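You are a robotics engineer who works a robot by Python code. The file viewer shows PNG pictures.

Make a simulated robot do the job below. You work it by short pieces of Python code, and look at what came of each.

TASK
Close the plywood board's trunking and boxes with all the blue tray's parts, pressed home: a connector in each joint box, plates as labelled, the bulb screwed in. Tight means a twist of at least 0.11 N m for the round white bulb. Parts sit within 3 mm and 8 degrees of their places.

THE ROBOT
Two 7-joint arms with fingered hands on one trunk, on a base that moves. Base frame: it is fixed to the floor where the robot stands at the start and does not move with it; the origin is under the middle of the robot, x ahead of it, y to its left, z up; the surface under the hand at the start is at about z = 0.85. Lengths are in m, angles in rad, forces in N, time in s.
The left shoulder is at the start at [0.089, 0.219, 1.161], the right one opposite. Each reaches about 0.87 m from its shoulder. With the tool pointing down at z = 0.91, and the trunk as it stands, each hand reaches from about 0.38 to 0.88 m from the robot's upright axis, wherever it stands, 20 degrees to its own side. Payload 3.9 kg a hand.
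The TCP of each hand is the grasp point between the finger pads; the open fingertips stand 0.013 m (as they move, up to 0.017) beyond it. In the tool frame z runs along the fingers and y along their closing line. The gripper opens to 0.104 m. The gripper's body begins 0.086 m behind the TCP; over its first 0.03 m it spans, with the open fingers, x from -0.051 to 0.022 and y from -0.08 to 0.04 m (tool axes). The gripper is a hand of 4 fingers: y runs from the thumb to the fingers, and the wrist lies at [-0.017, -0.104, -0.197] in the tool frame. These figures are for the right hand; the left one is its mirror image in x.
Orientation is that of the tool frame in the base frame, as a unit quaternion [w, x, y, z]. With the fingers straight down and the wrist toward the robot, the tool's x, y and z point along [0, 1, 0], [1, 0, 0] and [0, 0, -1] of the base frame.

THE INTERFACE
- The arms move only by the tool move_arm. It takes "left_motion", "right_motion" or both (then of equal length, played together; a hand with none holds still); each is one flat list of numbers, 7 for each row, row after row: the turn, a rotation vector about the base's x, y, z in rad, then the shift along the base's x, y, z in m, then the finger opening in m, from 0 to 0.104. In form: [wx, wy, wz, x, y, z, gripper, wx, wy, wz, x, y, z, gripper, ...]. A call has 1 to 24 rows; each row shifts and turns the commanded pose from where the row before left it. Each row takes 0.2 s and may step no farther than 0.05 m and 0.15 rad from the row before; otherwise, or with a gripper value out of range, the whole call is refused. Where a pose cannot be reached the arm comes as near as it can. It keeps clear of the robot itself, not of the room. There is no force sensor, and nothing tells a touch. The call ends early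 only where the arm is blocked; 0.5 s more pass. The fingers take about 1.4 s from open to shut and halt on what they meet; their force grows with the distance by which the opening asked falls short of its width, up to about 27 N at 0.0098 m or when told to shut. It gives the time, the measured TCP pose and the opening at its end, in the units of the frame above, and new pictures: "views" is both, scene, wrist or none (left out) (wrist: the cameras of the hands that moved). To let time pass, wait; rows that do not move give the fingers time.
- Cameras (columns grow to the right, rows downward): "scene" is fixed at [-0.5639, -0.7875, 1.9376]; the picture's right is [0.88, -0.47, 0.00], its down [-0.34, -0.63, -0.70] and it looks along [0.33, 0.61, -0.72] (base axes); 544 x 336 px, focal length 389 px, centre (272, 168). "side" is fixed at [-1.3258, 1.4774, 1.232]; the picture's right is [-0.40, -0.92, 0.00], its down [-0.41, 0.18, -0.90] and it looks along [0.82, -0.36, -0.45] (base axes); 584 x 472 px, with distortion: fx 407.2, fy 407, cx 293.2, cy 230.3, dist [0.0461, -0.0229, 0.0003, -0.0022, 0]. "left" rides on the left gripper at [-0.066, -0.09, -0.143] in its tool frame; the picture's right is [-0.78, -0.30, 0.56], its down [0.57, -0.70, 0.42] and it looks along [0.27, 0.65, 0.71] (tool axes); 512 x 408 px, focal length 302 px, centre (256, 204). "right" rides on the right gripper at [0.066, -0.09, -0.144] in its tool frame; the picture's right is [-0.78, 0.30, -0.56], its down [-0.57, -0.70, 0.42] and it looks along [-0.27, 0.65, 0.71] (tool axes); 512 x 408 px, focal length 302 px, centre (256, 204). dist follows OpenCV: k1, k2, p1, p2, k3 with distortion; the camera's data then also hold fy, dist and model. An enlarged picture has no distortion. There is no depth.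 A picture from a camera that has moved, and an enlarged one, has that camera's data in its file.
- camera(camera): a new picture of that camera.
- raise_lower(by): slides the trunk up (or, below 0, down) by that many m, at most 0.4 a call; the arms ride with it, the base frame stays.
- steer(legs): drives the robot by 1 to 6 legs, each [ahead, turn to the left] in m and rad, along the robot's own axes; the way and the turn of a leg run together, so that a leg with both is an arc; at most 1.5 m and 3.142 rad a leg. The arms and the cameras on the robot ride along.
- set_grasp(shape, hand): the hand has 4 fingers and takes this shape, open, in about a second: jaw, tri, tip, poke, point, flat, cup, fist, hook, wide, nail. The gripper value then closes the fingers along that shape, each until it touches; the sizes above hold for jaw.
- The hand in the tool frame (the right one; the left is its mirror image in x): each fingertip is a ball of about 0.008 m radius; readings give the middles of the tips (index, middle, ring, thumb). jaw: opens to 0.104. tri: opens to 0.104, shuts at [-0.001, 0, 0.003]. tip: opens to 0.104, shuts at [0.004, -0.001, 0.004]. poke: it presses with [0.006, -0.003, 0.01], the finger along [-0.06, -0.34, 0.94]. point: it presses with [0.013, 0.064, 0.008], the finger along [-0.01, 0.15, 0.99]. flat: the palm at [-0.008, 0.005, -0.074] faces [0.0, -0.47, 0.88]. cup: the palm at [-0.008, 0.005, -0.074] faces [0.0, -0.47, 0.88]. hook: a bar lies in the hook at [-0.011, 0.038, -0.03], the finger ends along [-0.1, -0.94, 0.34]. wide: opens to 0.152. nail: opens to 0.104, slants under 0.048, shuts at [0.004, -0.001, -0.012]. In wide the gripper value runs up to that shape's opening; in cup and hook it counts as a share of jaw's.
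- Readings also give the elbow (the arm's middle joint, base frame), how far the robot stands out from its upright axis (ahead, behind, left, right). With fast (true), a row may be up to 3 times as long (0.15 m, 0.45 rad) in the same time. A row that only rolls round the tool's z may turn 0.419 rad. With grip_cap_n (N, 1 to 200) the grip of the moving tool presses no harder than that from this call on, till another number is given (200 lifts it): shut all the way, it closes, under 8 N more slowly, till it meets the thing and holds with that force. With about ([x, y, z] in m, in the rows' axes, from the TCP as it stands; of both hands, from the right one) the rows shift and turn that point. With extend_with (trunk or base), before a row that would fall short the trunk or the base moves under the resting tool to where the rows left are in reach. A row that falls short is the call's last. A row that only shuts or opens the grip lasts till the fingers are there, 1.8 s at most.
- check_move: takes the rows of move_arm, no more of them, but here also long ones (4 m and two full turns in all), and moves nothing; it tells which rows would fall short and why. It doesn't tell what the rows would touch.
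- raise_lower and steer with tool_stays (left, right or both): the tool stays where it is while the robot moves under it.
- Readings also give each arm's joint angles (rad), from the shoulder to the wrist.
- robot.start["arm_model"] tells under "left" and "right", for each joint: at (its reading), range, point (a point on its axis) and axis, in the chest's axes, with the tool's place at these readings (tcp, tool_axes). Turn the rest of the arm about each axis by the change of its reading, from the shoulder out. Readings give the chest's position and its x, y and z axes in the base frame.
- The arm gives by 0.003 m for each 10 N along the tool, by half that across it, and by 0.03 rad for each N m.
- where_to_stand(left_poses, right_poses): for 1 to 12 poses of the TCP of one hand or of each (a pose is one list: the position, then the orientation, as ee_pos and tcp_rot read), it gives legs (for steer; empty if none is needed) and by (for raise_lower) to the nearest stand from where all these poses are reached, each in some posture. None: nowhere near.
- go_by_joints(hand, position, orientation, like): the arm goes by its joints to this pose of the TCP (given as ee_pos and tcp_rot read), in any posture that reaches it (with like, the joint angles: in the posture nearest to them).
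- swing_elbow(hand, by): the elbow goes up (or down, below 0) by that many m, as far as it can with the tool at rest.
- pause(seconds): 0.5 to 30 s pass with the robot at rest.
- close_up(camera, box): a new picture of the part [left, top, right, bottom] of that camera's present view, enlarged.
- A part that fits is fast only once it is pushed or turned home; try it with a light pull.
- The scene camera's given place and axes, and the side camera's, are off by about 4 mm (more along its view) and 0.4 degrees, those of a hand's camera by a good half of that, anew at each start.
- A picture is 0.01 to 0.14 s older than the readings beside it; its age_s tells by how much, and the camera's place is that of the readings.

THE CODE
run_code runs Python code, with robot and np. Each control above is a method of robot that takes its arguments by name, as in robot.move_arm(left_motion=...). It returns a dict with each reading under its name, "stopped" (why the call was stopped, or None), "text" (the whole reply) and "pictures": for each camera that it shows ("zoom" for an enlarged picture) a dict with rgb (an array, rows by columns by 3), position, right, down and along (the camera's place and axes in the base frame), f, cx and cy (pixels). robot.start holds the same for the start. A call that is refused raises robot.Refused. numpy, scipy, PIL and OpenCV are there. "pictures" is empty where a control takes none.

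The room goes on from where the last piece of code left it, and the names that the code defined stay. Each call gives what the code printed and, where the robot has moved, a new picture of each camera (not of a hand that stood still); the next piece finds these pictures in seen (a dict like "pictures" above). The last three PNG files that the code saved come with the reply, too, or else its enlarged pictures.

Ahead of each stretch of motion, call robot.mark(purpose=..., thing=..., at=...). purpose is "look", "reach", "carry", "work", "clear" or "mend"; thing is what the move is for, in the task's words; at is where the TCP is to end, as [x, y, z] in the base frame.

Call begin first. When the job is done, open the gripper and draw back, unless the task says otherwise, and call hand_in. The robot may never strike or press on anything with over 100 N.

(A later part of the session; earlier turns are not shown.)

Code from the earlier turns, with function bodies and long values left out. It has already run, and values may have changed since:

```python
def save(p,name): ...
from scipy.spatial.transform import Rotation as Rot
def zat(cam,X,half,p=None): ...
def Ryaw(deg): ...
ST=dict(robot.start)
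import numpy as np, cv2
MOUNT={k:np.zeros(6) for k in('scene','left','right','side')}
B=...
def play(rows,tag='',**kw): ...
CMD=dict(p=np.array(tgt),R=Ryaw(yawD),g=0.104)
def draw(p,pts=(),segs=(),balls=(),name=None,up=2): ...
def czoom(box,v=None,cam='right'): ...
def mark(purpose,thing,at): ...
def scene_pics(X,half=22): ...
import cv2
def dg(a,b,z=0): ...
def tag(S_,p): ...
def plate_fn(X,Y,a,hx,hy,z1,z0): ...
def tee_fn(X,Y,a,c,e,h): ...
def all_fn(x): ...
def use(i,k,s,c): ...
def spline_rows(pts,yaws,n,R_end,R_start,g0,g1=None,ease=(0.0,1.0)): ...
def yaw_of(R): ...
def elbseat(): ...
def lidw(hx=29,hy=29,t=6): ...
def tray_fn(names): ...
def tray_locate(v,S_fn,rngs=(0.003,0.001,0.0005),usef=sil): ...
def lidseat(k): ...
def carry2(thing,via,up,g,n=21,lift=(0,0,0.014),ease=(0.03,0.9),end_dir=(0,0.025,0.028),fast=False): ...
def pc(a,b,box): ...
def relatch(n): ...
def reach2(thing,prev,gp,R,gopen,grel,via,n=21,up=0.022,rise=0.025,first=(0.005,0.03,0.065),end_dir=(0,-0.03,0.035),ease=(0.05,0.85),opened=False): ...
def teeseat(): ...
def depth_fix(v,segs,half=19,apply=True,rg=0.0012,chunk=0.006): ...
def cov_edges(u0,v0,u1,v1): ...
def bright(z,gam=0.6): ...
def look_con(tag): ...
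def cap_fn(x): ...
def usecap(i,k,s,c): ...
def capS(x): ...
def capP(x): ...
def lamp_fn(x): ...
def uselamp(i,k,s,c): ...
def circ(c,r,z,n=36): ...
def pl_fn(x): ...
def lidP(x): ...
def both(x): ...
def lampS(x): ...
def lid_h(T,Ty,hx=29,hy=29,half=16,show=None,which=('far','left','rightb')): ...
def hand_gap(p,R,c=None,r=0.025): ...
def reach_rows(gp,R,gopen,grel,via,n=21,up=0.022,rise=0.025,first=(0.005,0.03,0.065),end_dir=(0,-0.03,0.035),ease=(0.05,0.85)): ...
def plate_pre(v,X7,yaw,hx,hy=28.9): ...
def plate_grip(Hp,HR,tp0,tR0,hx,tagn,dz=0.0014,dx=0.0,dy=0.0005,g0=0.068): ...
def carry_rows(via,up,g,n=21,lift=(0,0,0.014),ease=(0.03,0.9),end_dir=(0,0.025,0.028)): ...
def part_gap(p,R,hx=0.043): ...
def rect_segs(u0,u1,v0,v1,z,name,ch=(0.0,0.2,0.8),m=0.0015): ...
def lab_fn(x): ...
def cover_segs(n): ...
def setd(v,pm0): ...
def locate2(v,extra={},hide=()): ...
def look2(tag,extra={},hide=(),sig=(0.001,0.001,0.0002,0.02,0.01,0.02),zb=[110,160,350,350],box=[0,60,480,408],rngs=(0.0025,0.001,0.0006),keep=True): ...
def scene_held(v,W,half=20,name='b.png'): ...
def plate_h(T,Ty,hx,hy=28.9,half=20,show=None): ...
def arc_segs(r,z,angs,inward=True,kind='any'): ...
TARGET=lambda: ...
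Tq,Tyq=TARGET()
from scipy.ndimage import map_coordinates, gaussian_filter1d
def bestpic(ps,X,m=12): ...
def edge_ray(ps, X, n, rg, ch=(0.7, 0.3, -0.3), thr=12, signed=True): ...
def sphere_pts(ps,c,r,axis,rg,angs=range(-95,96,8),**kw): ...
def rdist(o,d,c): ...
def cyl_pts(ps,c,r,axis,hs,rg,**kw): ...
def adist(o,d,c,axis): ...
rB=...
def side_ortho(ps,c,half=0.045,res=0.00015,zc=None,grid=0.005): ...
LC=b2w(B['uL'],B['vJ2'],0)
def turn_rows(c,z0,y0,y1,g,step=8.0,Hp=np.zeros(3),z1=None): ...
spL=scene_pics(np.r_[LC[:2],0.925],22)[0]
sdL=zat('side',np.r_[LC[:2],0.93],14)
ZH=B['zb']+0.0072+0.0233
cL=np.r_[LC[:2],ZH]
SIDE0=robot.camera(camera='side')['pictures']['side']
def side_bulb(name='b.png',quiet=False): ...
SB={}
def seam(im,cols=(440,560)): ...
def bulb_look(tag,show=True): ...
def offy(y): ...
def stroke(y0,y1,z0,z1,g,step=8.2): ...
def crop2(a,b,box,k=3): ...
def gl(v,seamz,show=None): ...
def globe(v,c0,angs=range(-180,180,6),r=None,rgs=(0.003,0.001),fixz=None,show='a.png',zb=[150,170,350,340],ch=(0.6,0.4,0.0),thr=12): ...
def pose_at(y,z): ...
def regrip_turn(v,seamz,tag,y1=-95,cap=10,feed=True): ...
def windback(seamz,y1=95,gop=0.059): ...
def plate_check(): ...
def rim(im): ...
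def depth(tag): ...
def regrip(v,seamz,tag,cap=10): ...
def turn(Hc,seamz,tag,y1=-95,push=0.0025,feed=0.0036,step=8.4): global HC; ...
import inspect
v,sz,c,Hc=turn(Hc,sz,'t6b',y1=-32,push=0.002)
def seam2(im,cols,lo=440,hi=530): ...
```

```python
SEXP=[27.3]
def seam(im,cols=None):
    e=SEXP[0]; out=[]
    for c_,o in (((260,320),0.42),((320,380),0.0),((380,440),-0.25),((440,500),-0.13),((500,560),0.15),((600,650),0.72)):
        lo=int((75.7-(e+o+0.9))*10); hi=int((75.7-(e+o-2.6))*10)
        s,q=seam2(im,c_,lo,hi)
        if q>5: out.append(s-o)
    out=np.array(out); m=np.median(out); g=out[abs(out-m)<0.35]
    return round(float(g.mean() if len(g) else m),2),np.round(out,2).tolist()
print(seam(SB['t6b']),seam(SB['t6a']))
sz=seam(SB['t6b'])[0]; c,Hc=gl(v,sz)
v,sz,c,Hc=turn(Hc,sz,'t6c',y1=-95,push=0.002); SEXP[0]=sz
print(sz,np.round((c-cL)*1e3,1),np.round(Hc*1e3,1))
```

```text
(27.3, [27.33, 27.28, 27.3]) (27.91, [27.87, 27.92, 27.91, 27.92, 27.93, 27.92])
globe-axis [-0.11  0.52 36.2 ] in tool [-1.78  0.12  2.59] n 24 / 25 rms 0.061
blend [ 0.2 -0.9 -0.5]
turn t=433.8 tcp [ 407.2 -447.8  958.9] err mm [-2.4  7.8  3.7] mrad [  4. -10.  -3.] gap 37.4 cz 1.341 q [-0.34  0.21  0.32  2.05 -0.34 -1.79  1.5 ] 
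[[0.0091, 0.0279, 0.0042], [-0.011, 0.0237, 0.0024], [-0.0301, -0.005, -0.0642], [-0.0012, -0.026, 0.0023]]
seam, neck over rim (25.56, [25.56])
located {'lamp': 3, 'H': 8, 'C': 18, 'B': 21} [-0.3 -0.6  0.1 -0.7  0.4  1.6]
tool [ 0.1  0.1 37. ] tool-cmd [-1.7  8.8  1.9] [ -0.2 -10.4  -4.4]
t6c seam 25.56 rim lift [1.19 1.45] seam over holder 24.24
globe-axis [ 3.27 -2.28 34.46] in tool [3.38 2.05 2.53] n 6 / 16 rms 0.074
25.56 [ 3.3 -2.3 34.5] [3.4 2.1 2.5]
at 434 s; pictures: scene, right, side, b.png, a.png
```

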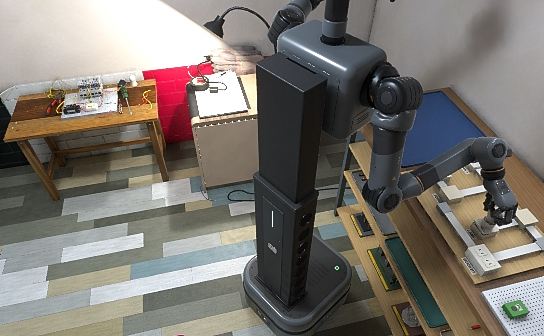

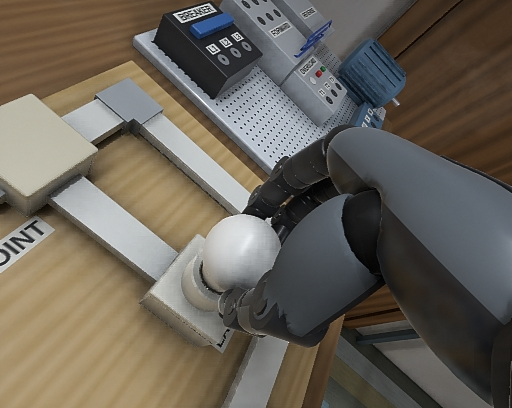

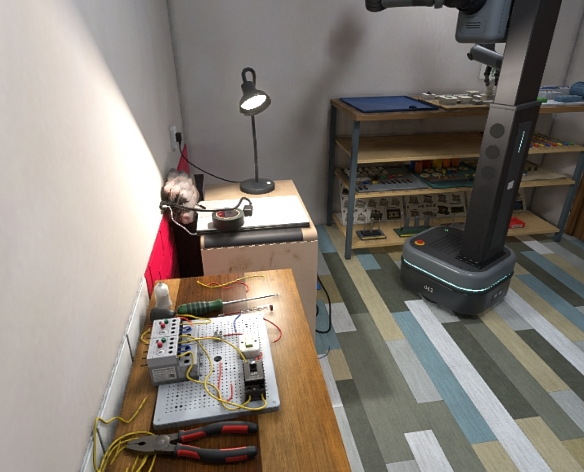

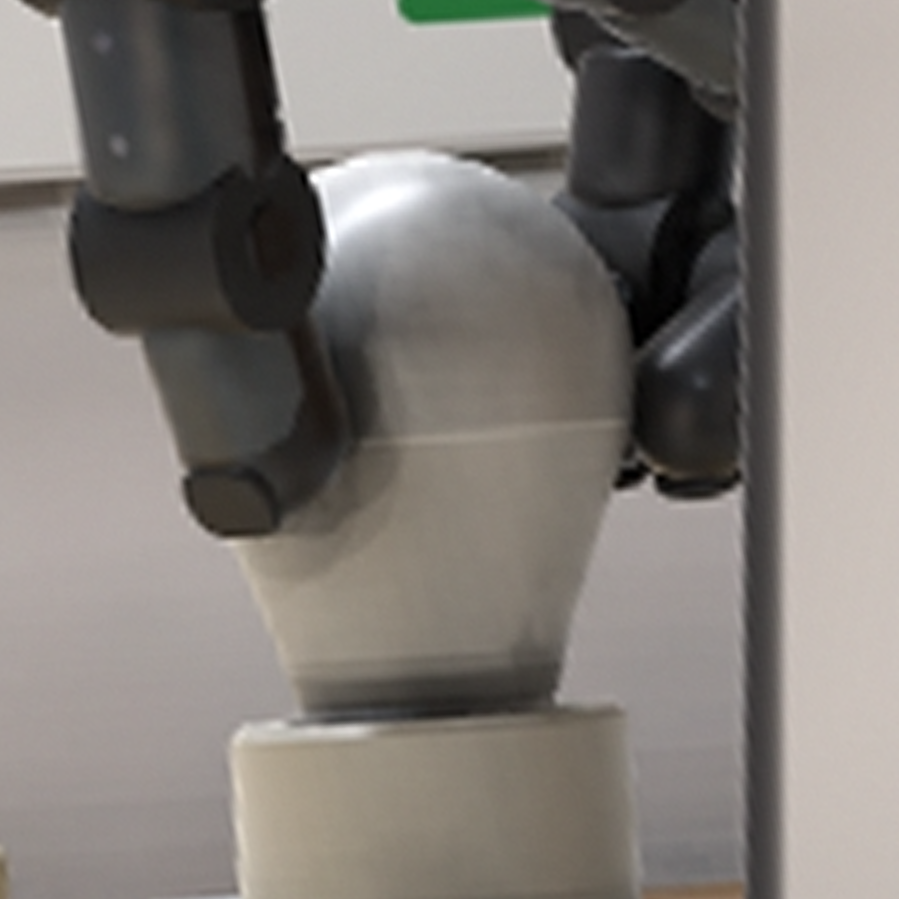

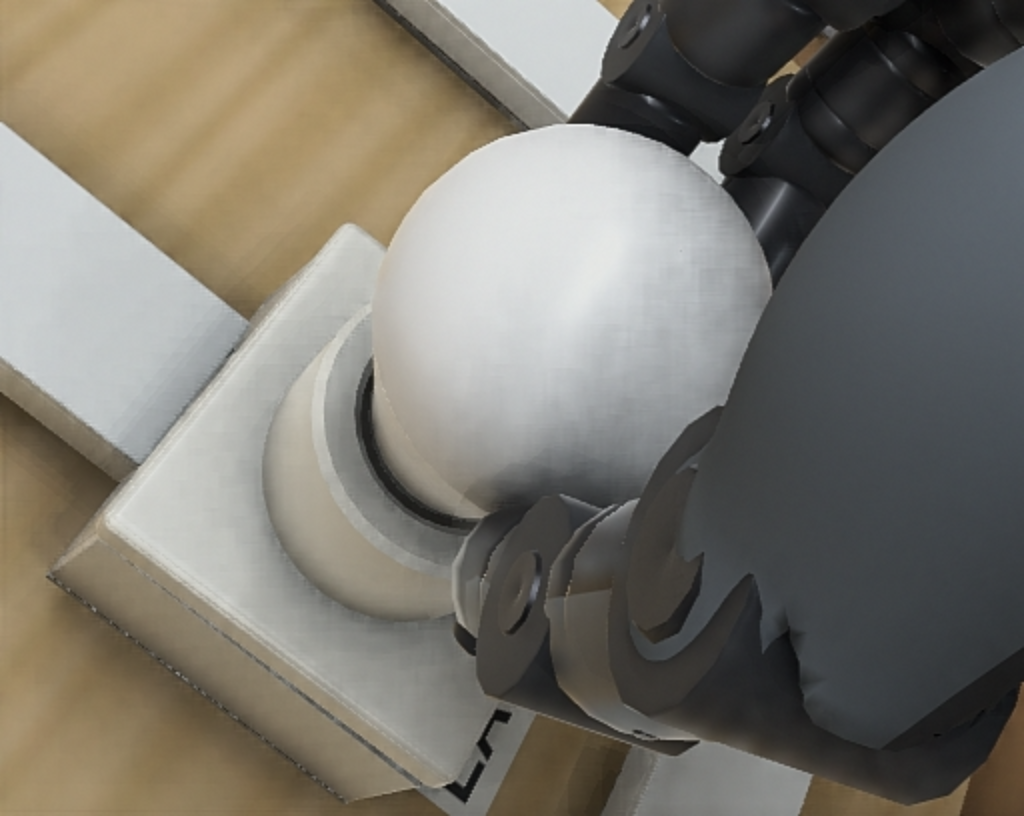

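```python
sdN=zat('side',np.r_[LC[:2],0.93],14); save(crop2(sdL,sdN,[130,260,380,460]),'c.png')
ps=scene_pics(Tq,18); save(cv2.resize(ps[0]['rgb'],None,fx=2,fy=2),'d.png')
c0=np.r_[LC[:2],ZH+(27+8.9+3)*1e-3]+np.array([0.003,0,0])
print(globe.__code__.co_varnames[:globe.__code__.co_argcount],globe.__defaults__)
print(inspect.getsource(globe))
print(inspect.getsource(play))
```

```text
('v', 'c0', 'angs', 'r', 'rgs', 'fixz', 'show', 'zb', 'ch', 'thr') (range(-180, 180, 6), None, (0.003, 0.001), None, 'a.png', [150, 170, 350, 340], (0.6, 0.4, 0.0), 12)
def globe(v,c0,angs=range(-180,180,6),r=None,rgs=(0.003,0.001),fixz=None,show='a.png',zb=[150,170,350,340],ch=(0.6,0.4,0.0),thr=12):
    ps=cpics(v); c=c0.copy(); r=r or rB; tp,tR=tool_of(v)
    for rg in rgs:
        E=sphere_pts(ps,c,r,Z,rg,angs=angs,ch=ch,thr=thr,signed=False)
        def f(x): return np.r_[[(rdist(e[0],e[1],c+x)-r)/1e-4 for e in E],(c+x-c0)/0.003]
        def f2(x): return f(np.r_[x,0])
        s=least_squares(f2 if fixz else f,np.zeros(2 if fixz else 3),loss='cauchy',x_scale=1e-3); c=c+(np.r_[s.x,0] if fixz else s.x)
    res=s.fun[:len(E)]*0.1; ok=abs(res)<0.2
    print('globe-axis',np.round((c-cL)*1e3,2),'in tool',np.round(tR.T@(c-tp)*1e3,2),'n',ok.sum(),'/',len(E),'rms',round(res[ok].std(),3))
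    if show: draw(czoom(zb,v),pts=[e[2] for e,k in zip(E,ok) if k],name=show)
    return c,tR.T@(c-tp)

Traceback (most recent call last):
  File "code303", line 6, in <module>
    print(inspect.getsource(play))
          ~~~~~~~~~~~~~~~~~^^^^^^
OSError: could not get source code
at 434 s; pictures: c.png, d.png
```

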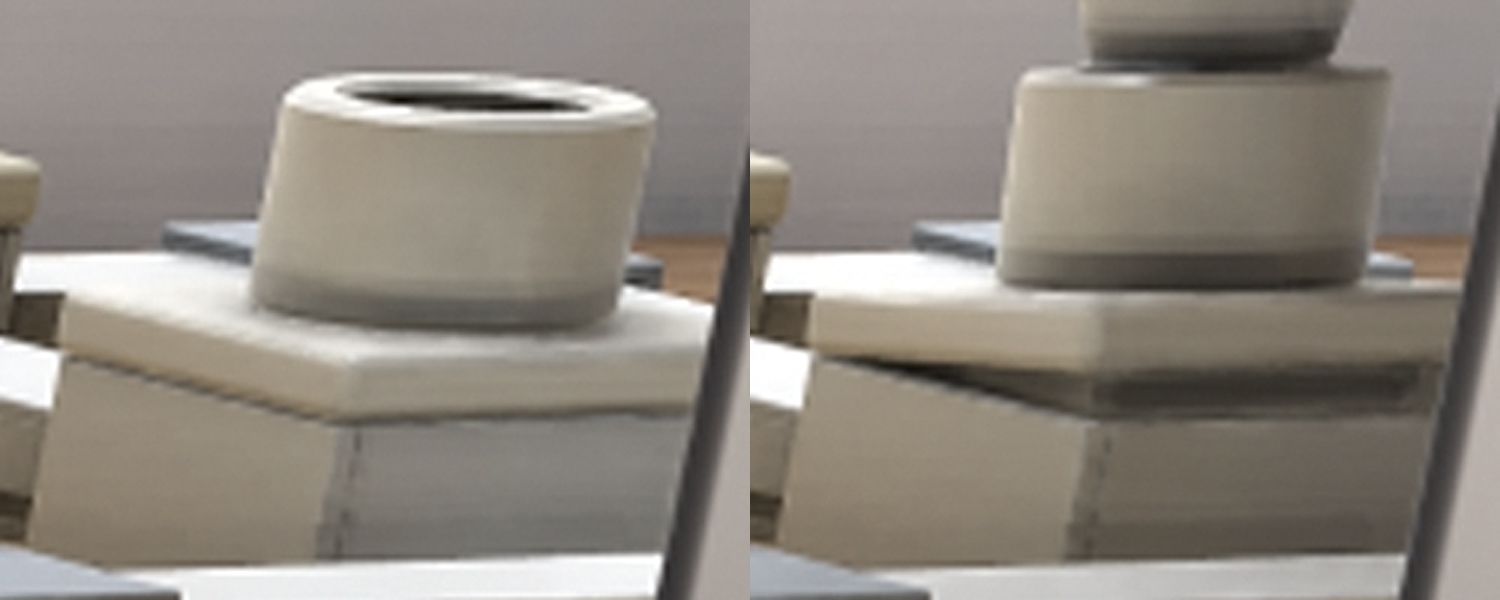

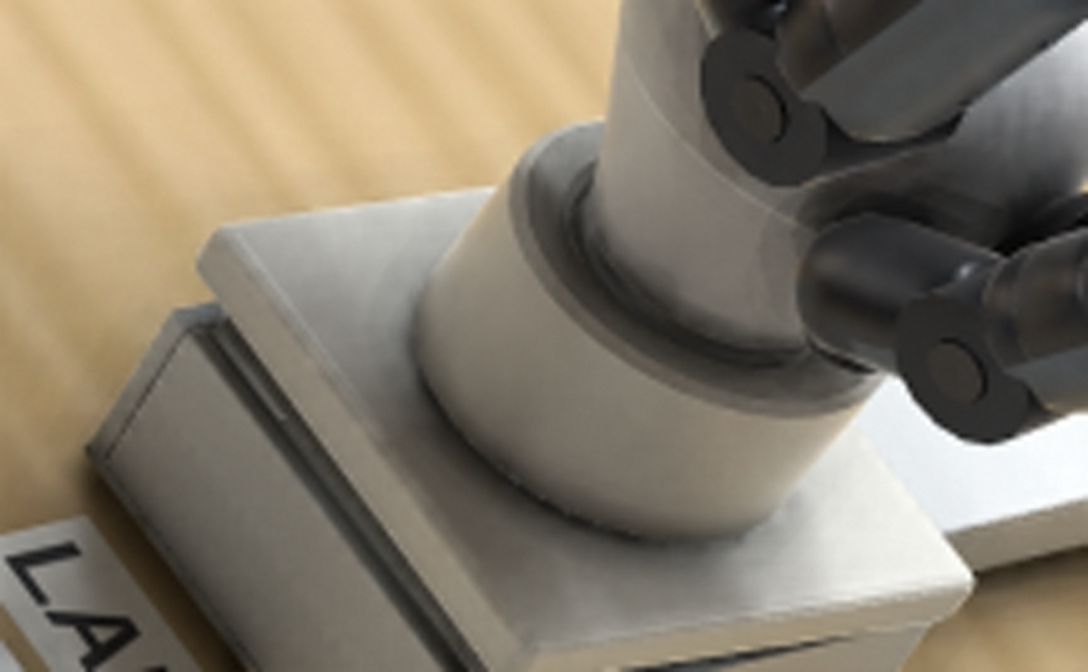

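```python
c0=np.r_[LC[:2],ZH+(27+8.9+2.5)*1e-3]+np.array([0.005,0.0015,0])
c,Hc=globe(v,c0,angs=range(-100,60,4),rgs=(0.004,0.002,0.0008),fixz=None,show='a.png',ch=(0.0,0.5,0.5),thr=10,zb=[130,190,330,350])
c,Hc=globe(v,c0,angs=range(-100,60,4),rgs=(0.004,0.002,0.0008),fixz=0.00005,show=None,ch=(0.0,0.5,0.5),thr=10,zb=[130,190,330,350])
print(Tq,Tyq,cL,B if np.size(B)<20 else '')
print(ST['right_fingertips'])
p=plate_h(Tq,Tyq,28.9,half=18)
```

```text
globe-axis [ 6.89 -1.13 37.99] in tool [ 6.91  0.57 -0.96] n 30 / 31 rms 0.058
globe-axis [ 7.09 -0.79 38.4 ] in tool [ 7.08  0.21 -1.37] n 30 / 31 rms 0.063
[ 0.40782833 -0.44681548  0.89640575] -13.326330347435821 [ 0.40782833 -0.44681548  0.92010575] {'bx': np.float64(0.4182737334025961), 'by': np.float64(-0.2896607228415838), 'th': np.float64(-0.23258834177119495), 'zb': np.float64(0.8896057547466666), 'zt': np.float64(0.877536853286499), 'uT': np.float64(0.17729460733178914), 'vSup': np.float64(0.11999940259205892), 'vJ2': np.float64(-0.1553306940084088), 'vC': np.float64(-0.25663199988599833), 'uL': np.float64(0.026059554270494844), 'vSw': np.float64(0.09733837676399716), 'uS': np.float64(-0.05204738171213136), 'vE': -0.0412, 'sq': np.float64(0.0530720327163347), 'lg': np.float64(0.08111432044401698), 'tw': np.float64(0.019620589096542556), 'zf': np.float64(0.8542365861114988), 'zc': np.float64(0.8641408201633222)}
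[[0.0091, 0.0279, 0.0042], [-0.011, 0.0237, 0.0024], [-0.0301, -0.005, -0.0642], [-0.0012, -0.026, 0.0023]]
{'+yt': [0.5, 2.5, 0.0], '-yb': [0.1, 0.2], '+xt': [2.0, 0.7], '-xb': [-0.9]}
at 434 s; pictures: a.png
```

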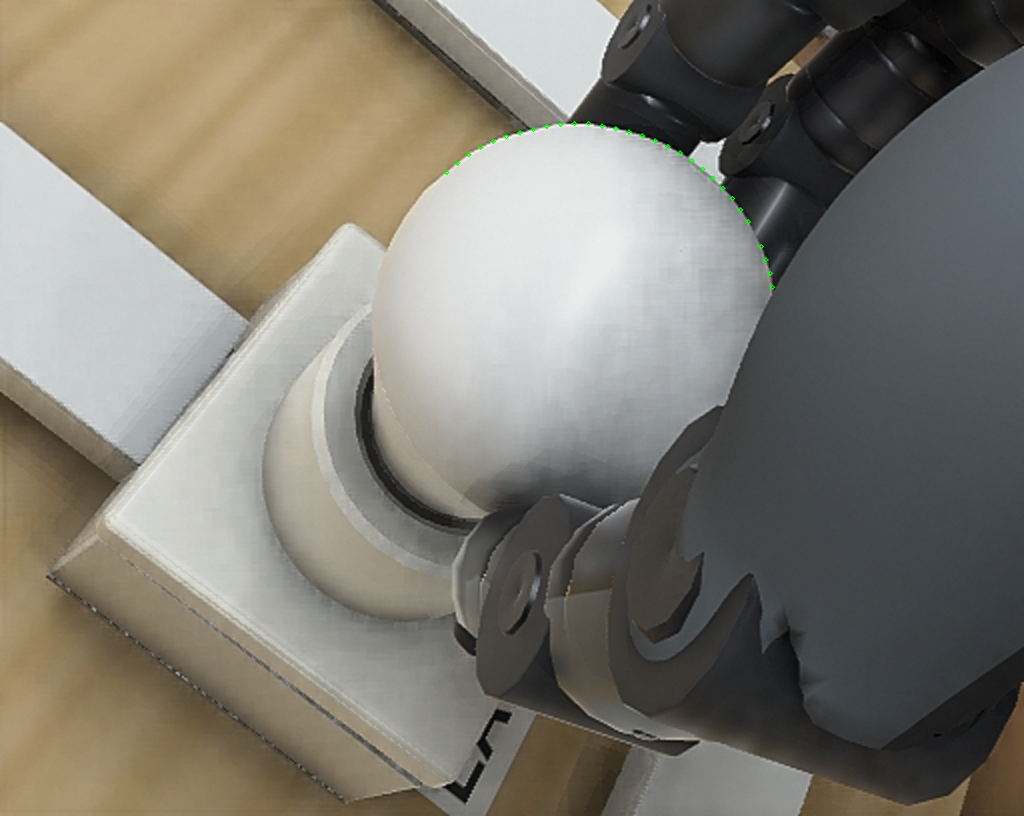

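```python
a=CMD['p'].copy(); R=CMD['R']
d=np.array([-0.0070,0.0010,-0.0024])
rows=[(a+d*k/4+np.array([0,0,-0.0015])*(k/4),R,0.030) for k in range(1,5)]
mark('mend','lamp holder plate',rows[-1][0]); play(rows,'mend')
print(ST['right_fingertips'])
SEXP[0]=27.6
v=bulb_look('m1'); depth('m1')
sdN=zat('side',np.r_[LC[:2],0.93],14); save(crop2(sdL,sdN,[130,260,380,460]),'c.png')
```

```text
mend t=435.0 tcp [ 400.7 -448.   950.7] err mm [-1.9  6.6 -0.6] mrad [ 6. -8. -9.] gap 35.6 cz 1.343 q [-0.36  0.2   0.31  2.06 -0.35 -1.78  1.51] 
[[0.0085, 0.0267, 0.0042], [-0.0105, 0.0211, 0.0028], [-0.0301, -0.005, -0.0642], [0.0039, -0.0239, 0.0027]]
numpy/_core/fromnumeric.py:3860: RuntimeWarning: Mean of empty slice.
  return _methods._mean(a, axis=axis, dtype=dtype,
numpy/_core/_methods.py:144: RuntimeWarning: invalid value encountered in scalar divide
  ret = ret.dtype.type(ret / rcount)
seam, neck over rim (nan, [])
located {'lamp': 1, 'H': 11, 'C': 14, 'B': 21} [-0.6  0.5 -0.5 -0.8  0.5  0.8]
tool [-6.2  0.  30.1] tool-cmd [-1.   7.8 -1. ] [ 2.3 -8.8 -9.1]
m1 seam nan rim lift [2.05 1.22] seam over holder nan
at 435 s; pictures: scene, right, side, b.png, a.png, c.png
```

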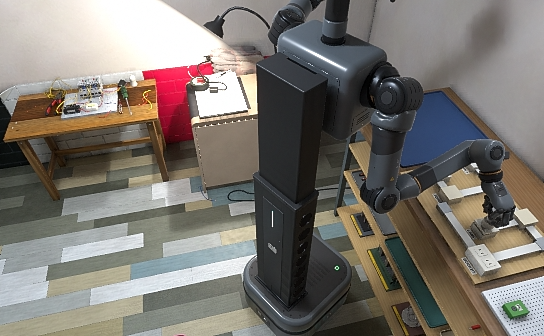

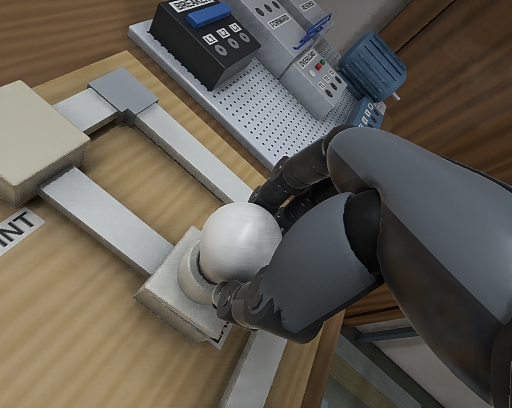

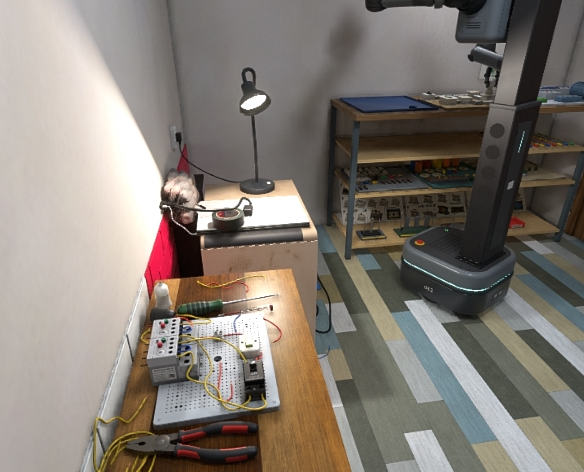

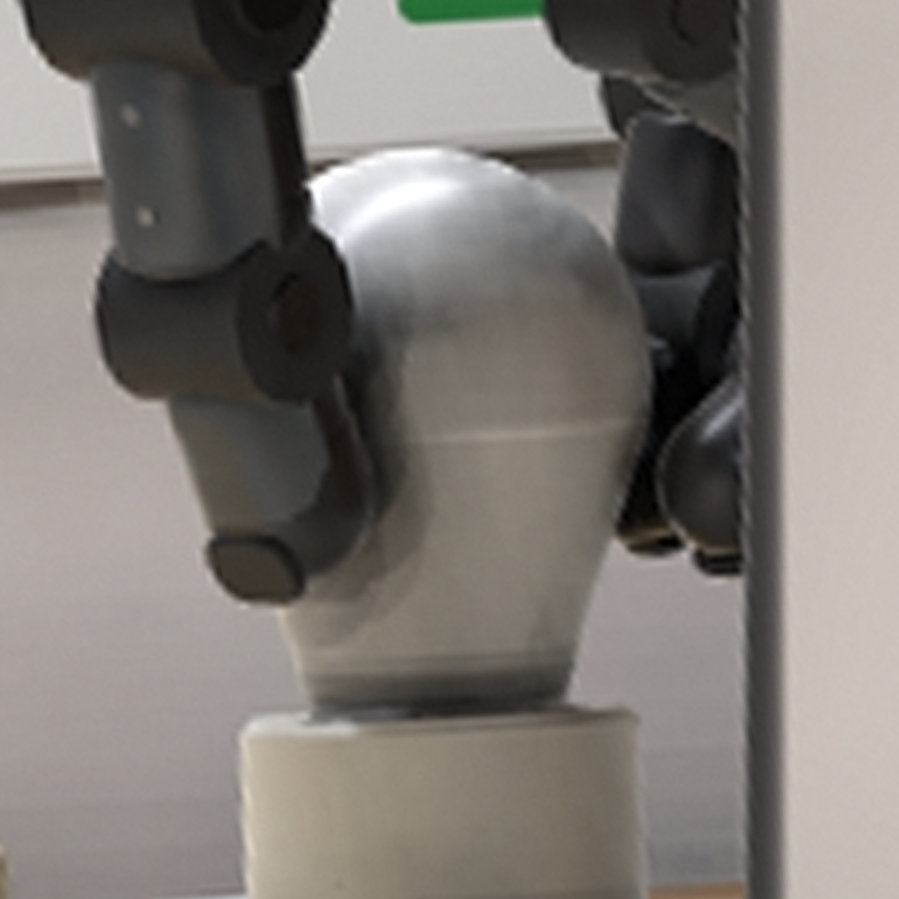

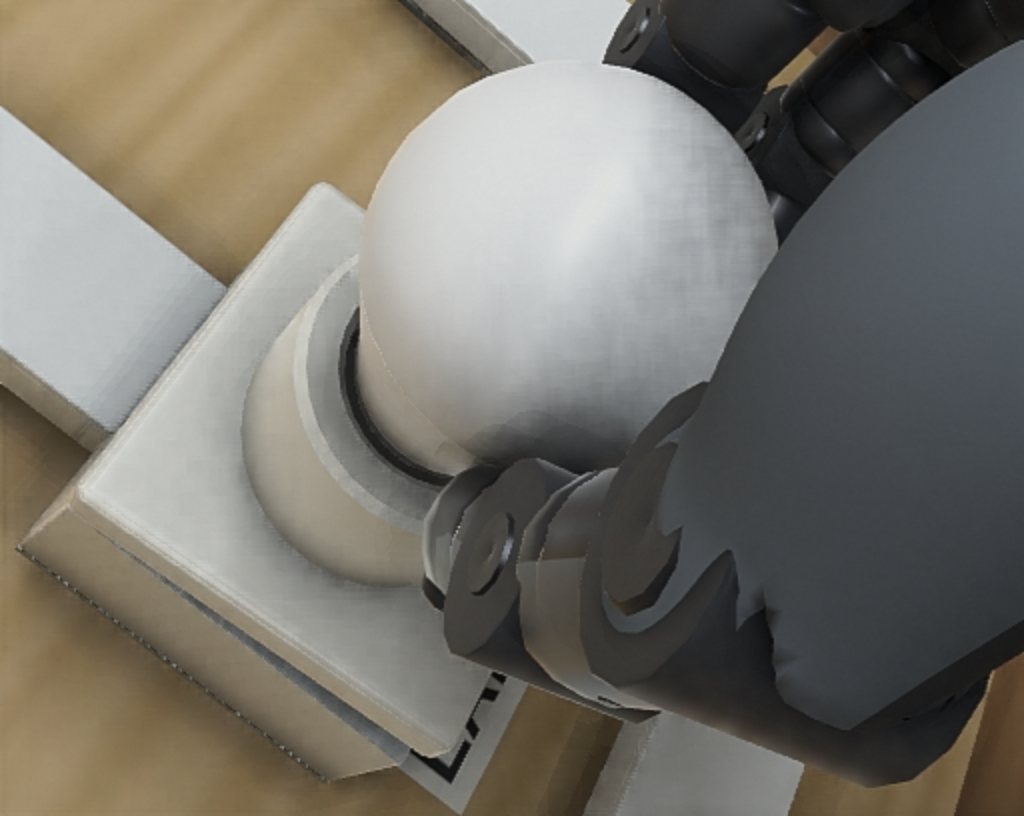

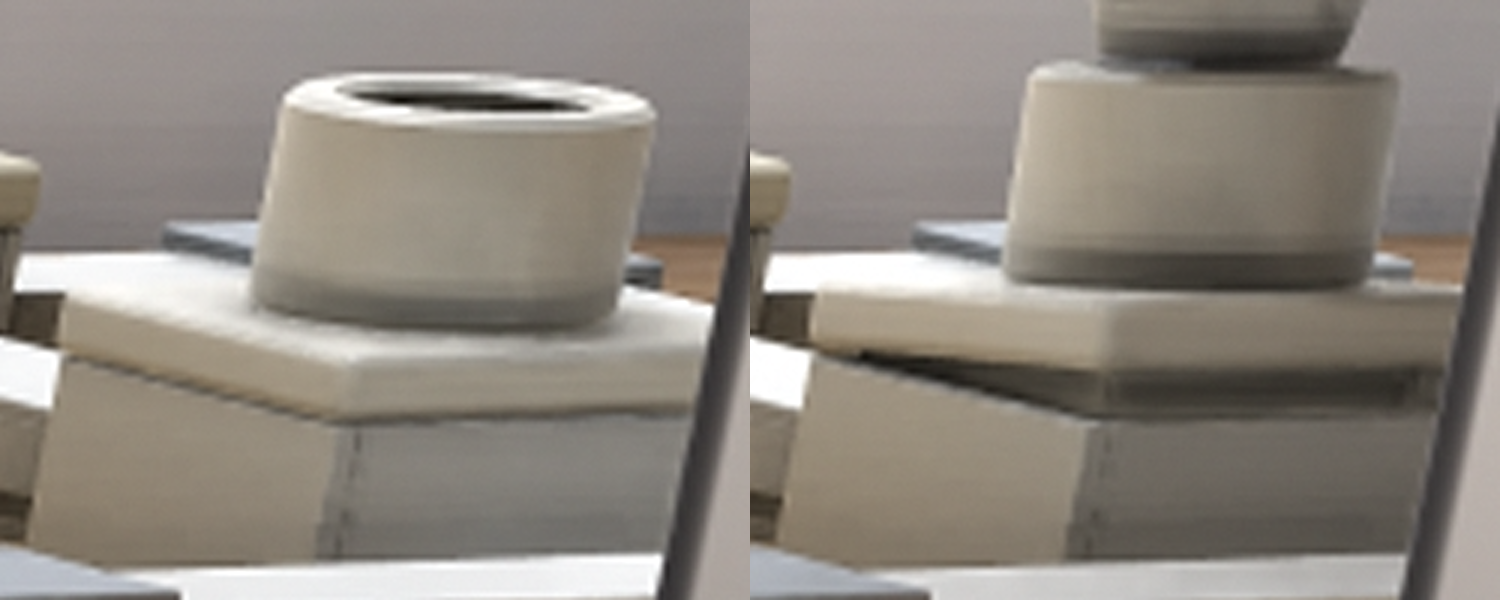

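```python
ps=scene_pics(Tq+[0,0,-0.003],14); print(len(ps),ps[0]['rgb'].shape,ps[0]['f'])
def boost(im,g=0.55): return (255*(im/255.)**g).astype(np.uint8)
save(cv2.resize(boost(ps[0]['rgb']),None,fx=2,fy=2,interpolation=cv2.INTER_CUBIC),'d.png')
sdN=zat('side',Tq,9); save(cv2.resize(boost(sdN['rgb']),None,fx=2,fy=2,interpolation=cv2.INTER_CUBIC),'c.png')
z=czoom([125,215,255,355],v); save(cv2.resize(boost(z['rgb'],0.8),None,fx=2,fy=2,interpolation=cv2.INTER_CUBIC),'a.png')
import types
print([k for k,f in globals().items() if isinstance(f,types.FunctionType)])
```

```text
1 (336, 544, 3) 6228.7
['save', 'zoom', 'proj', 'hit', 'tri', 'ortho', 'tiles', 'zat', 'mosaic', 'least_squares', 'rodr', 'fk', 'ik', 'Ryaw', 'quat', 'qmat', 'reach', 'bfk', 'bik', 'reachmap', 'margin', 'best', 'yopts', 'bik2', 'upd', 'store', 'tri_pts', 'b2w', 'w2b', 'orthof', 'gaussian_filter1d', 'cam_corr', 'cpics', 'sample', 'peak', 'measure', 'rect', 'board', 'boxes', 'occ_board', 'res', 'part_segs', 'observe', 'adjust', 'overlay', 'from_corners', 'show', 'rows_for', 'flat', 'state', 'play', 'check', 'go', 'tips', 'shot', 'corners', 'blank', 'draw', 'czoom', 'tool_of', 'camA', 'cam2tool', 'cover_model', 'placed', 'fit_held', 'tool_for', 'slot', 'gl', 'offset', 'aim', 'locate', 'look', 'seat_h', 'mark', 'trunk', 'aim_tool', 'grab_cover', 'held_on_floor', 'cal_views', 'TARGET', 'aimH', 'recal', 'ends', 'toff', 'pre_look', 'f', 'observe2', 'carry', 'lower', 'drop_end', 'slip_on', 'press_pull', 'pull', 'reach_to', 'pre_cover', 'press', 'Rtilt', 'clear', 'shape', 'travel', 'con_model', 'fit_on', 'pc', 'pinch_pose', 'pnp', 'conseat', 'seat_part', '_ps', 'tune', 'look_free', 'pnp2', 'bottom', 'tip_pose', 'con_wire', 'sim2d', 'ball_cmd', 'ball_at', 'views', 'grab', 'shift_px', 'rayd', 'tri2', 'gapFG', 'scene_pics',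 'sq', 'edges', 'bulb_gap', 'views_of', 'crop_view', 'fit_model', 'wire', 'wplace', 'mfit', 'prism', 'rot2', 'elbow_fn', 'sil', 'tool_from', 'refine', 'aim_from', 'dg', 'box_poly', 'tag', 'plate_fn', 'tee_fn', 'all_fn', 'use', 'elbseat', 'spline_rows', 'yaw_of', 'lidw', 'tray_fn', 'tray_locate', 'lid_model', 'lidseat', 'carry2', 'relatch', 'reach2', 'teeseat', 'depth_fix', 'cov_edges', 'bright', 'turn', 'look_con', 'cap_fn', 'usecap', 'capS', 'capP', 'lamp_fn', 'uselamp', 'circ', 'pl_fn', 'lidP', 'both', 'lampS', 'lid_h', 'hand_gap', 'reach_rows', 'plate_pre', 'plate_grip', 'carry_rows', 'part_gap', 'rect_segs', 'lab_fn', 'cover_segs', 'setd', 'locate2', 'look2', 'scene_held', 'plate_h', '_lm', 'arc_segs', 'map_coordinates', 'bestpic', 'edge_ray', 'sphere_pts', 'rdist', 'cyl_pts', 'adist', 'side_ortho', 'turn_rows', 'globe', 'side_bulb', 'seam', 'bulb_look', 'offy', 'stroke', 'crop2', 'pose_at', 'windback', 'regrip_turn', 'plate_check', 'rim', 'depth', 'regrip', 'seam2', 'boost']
at 435 s; pictures: d.png, c.png, a.png
```

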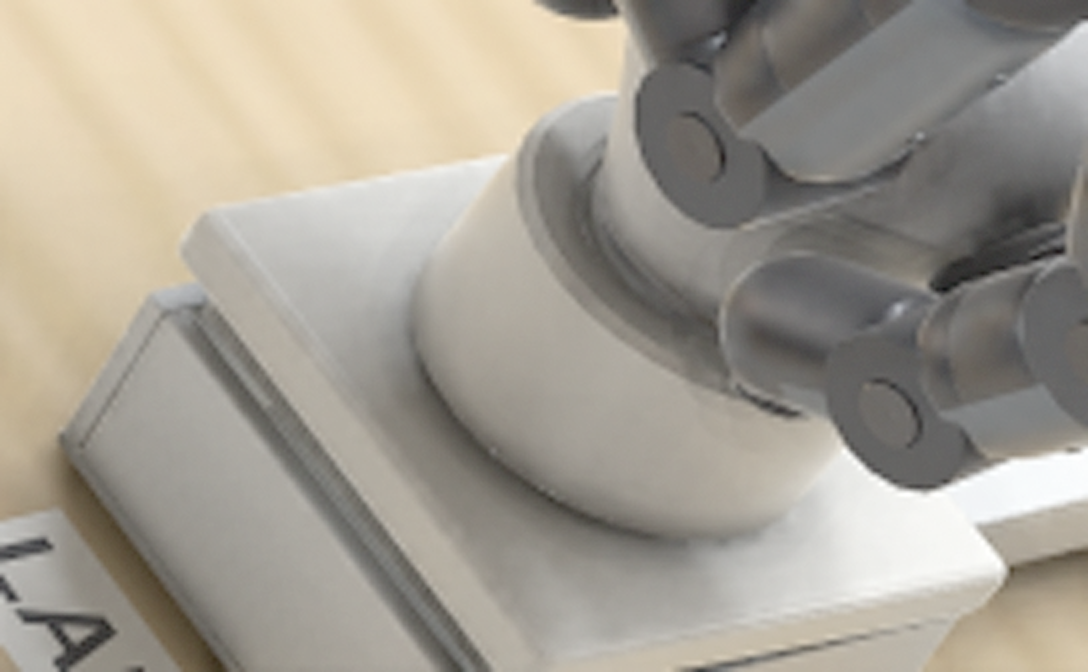

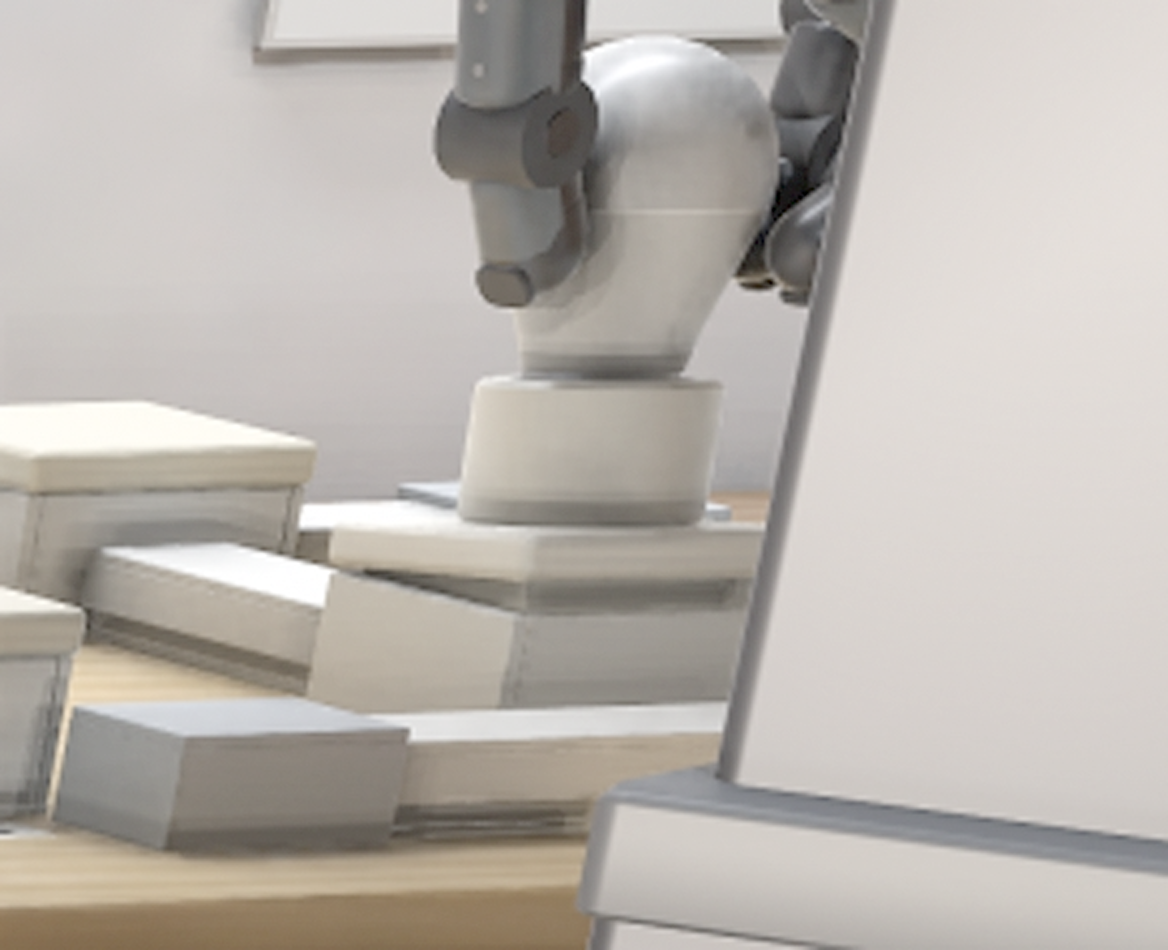

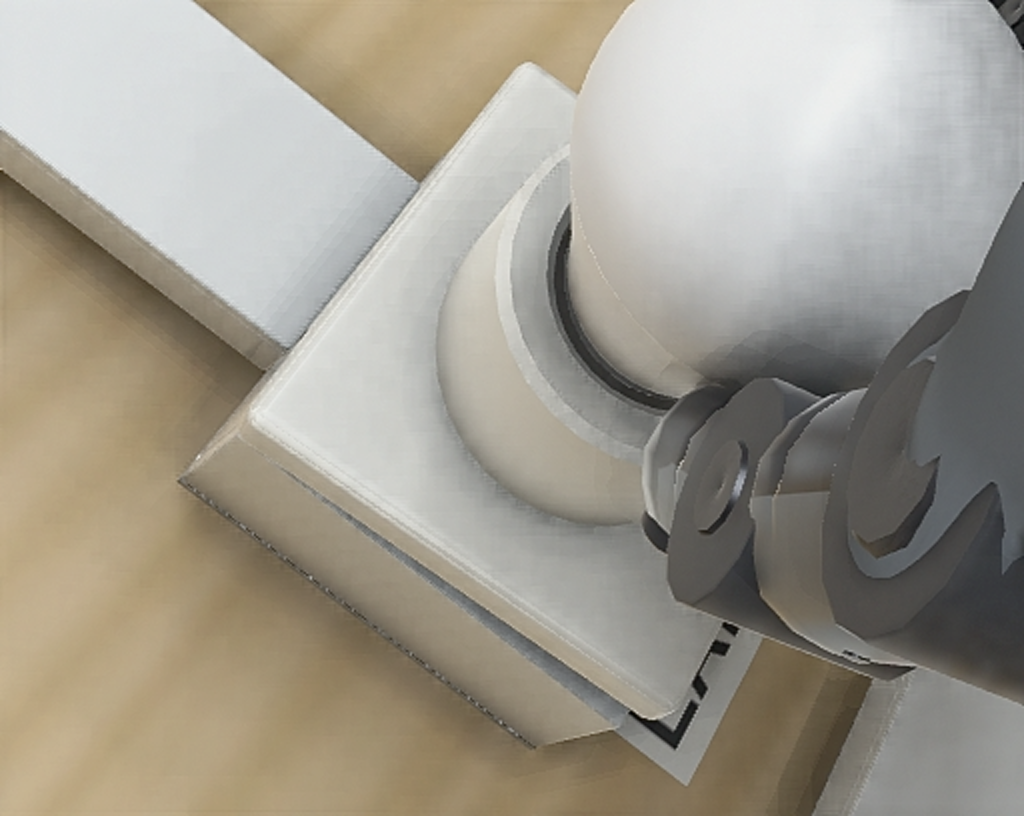

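```python
TR0=Ryaw(Tyq)@np.diag([1,1,1]); print(np.round(TR0,3))
th=np.radians(Tyq); RB=np.array([[np.cos(th),-np.sin(th),0],[np.sin(th),np.cos(th),0],[0,0,1]])  # board axes u,v,z
def ppose(x): return Tq+RB@np.array(x[:3]), RB@Rot.from_rotvec(x[3:6]).as_matrix()
def pwire(x,box=True):
    p,R=ppose(x); h=0.0289; t=0.006; S=[]
    Cn=[(h,h),(h,-h),(-h,-h),(-h,h)]
    for i in range(4):
        a,b=Cn[i],Cn[(i+1)%4]
        for z in (0,-t): S.append((p+R@np.r_[a,z],p+R@np.r_[b,z]))
        S.append((p+R@np.r_[a,0],p+R@np.r_[a,-t]))
        if box:
            S.append((Tq+RB@np.r_[a,-t],Tq+RB@np.r_[b,-t])); S.append((Tq+RB@np.r_[a,-t],Tq+RB@np.r_[a,-0.035]))
    for z in (0,0.0237):
        for k in range(24):
            a,b=np.radians([15*k,15*k+15]); S.append((p+R@np.array([0.0197*np.cos(a),0.0197*np.sin(a),z]),p+R@np.array([0.0197*np.cos(b),0.0197*np.sin(b),z])))
    return S
def pglobe(x,s=27.0): p,R=ppose(x); return p+R@np.array([0,0,0.0237+(s+8.9)*1e-3])
x0=np.array([0.0005,-0.0006,0.0028,0,0.1,0.02])
ps=scene_pics(Tq+[0.0,0,0.0],19)
draw(ps[0],segs=pwire(x0),balls=[(pglobe(x0),rB)],name='d.png',up=3)
draw(czoom([125,190,295,360],v),segs=pwire(x0),balls=[(pglobe(x0),rB)],name='a.png')
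sd=zat('side',np.r_[LC[:2],0.925],14,SIDE0); draw(sd,segs=pwire(x0),balls=[(pglobe(x0),rB)],name='c.png')
print(type(SIDE0),list(SIDE0.keys()), MOUNT.keys(), type(spL), type(sdL))
```

```text
[[ 0.23   0.973  0.   ]
 [ 0.973 -0.23   0.   ]
 [ 0.     0.    -1.   ]]
<class 'dict'> ['position', 'right', 'down', 'along', 'f', 'cx', 'cy', 'fy', 'dist', 'model', 'age_s', 'rgb'] dict_keys(['scene', 'left', 'right', 'side']) <class 'dict'> <class 'dict'>
at 435 s; pictures: d.png, a.png, c.png
```

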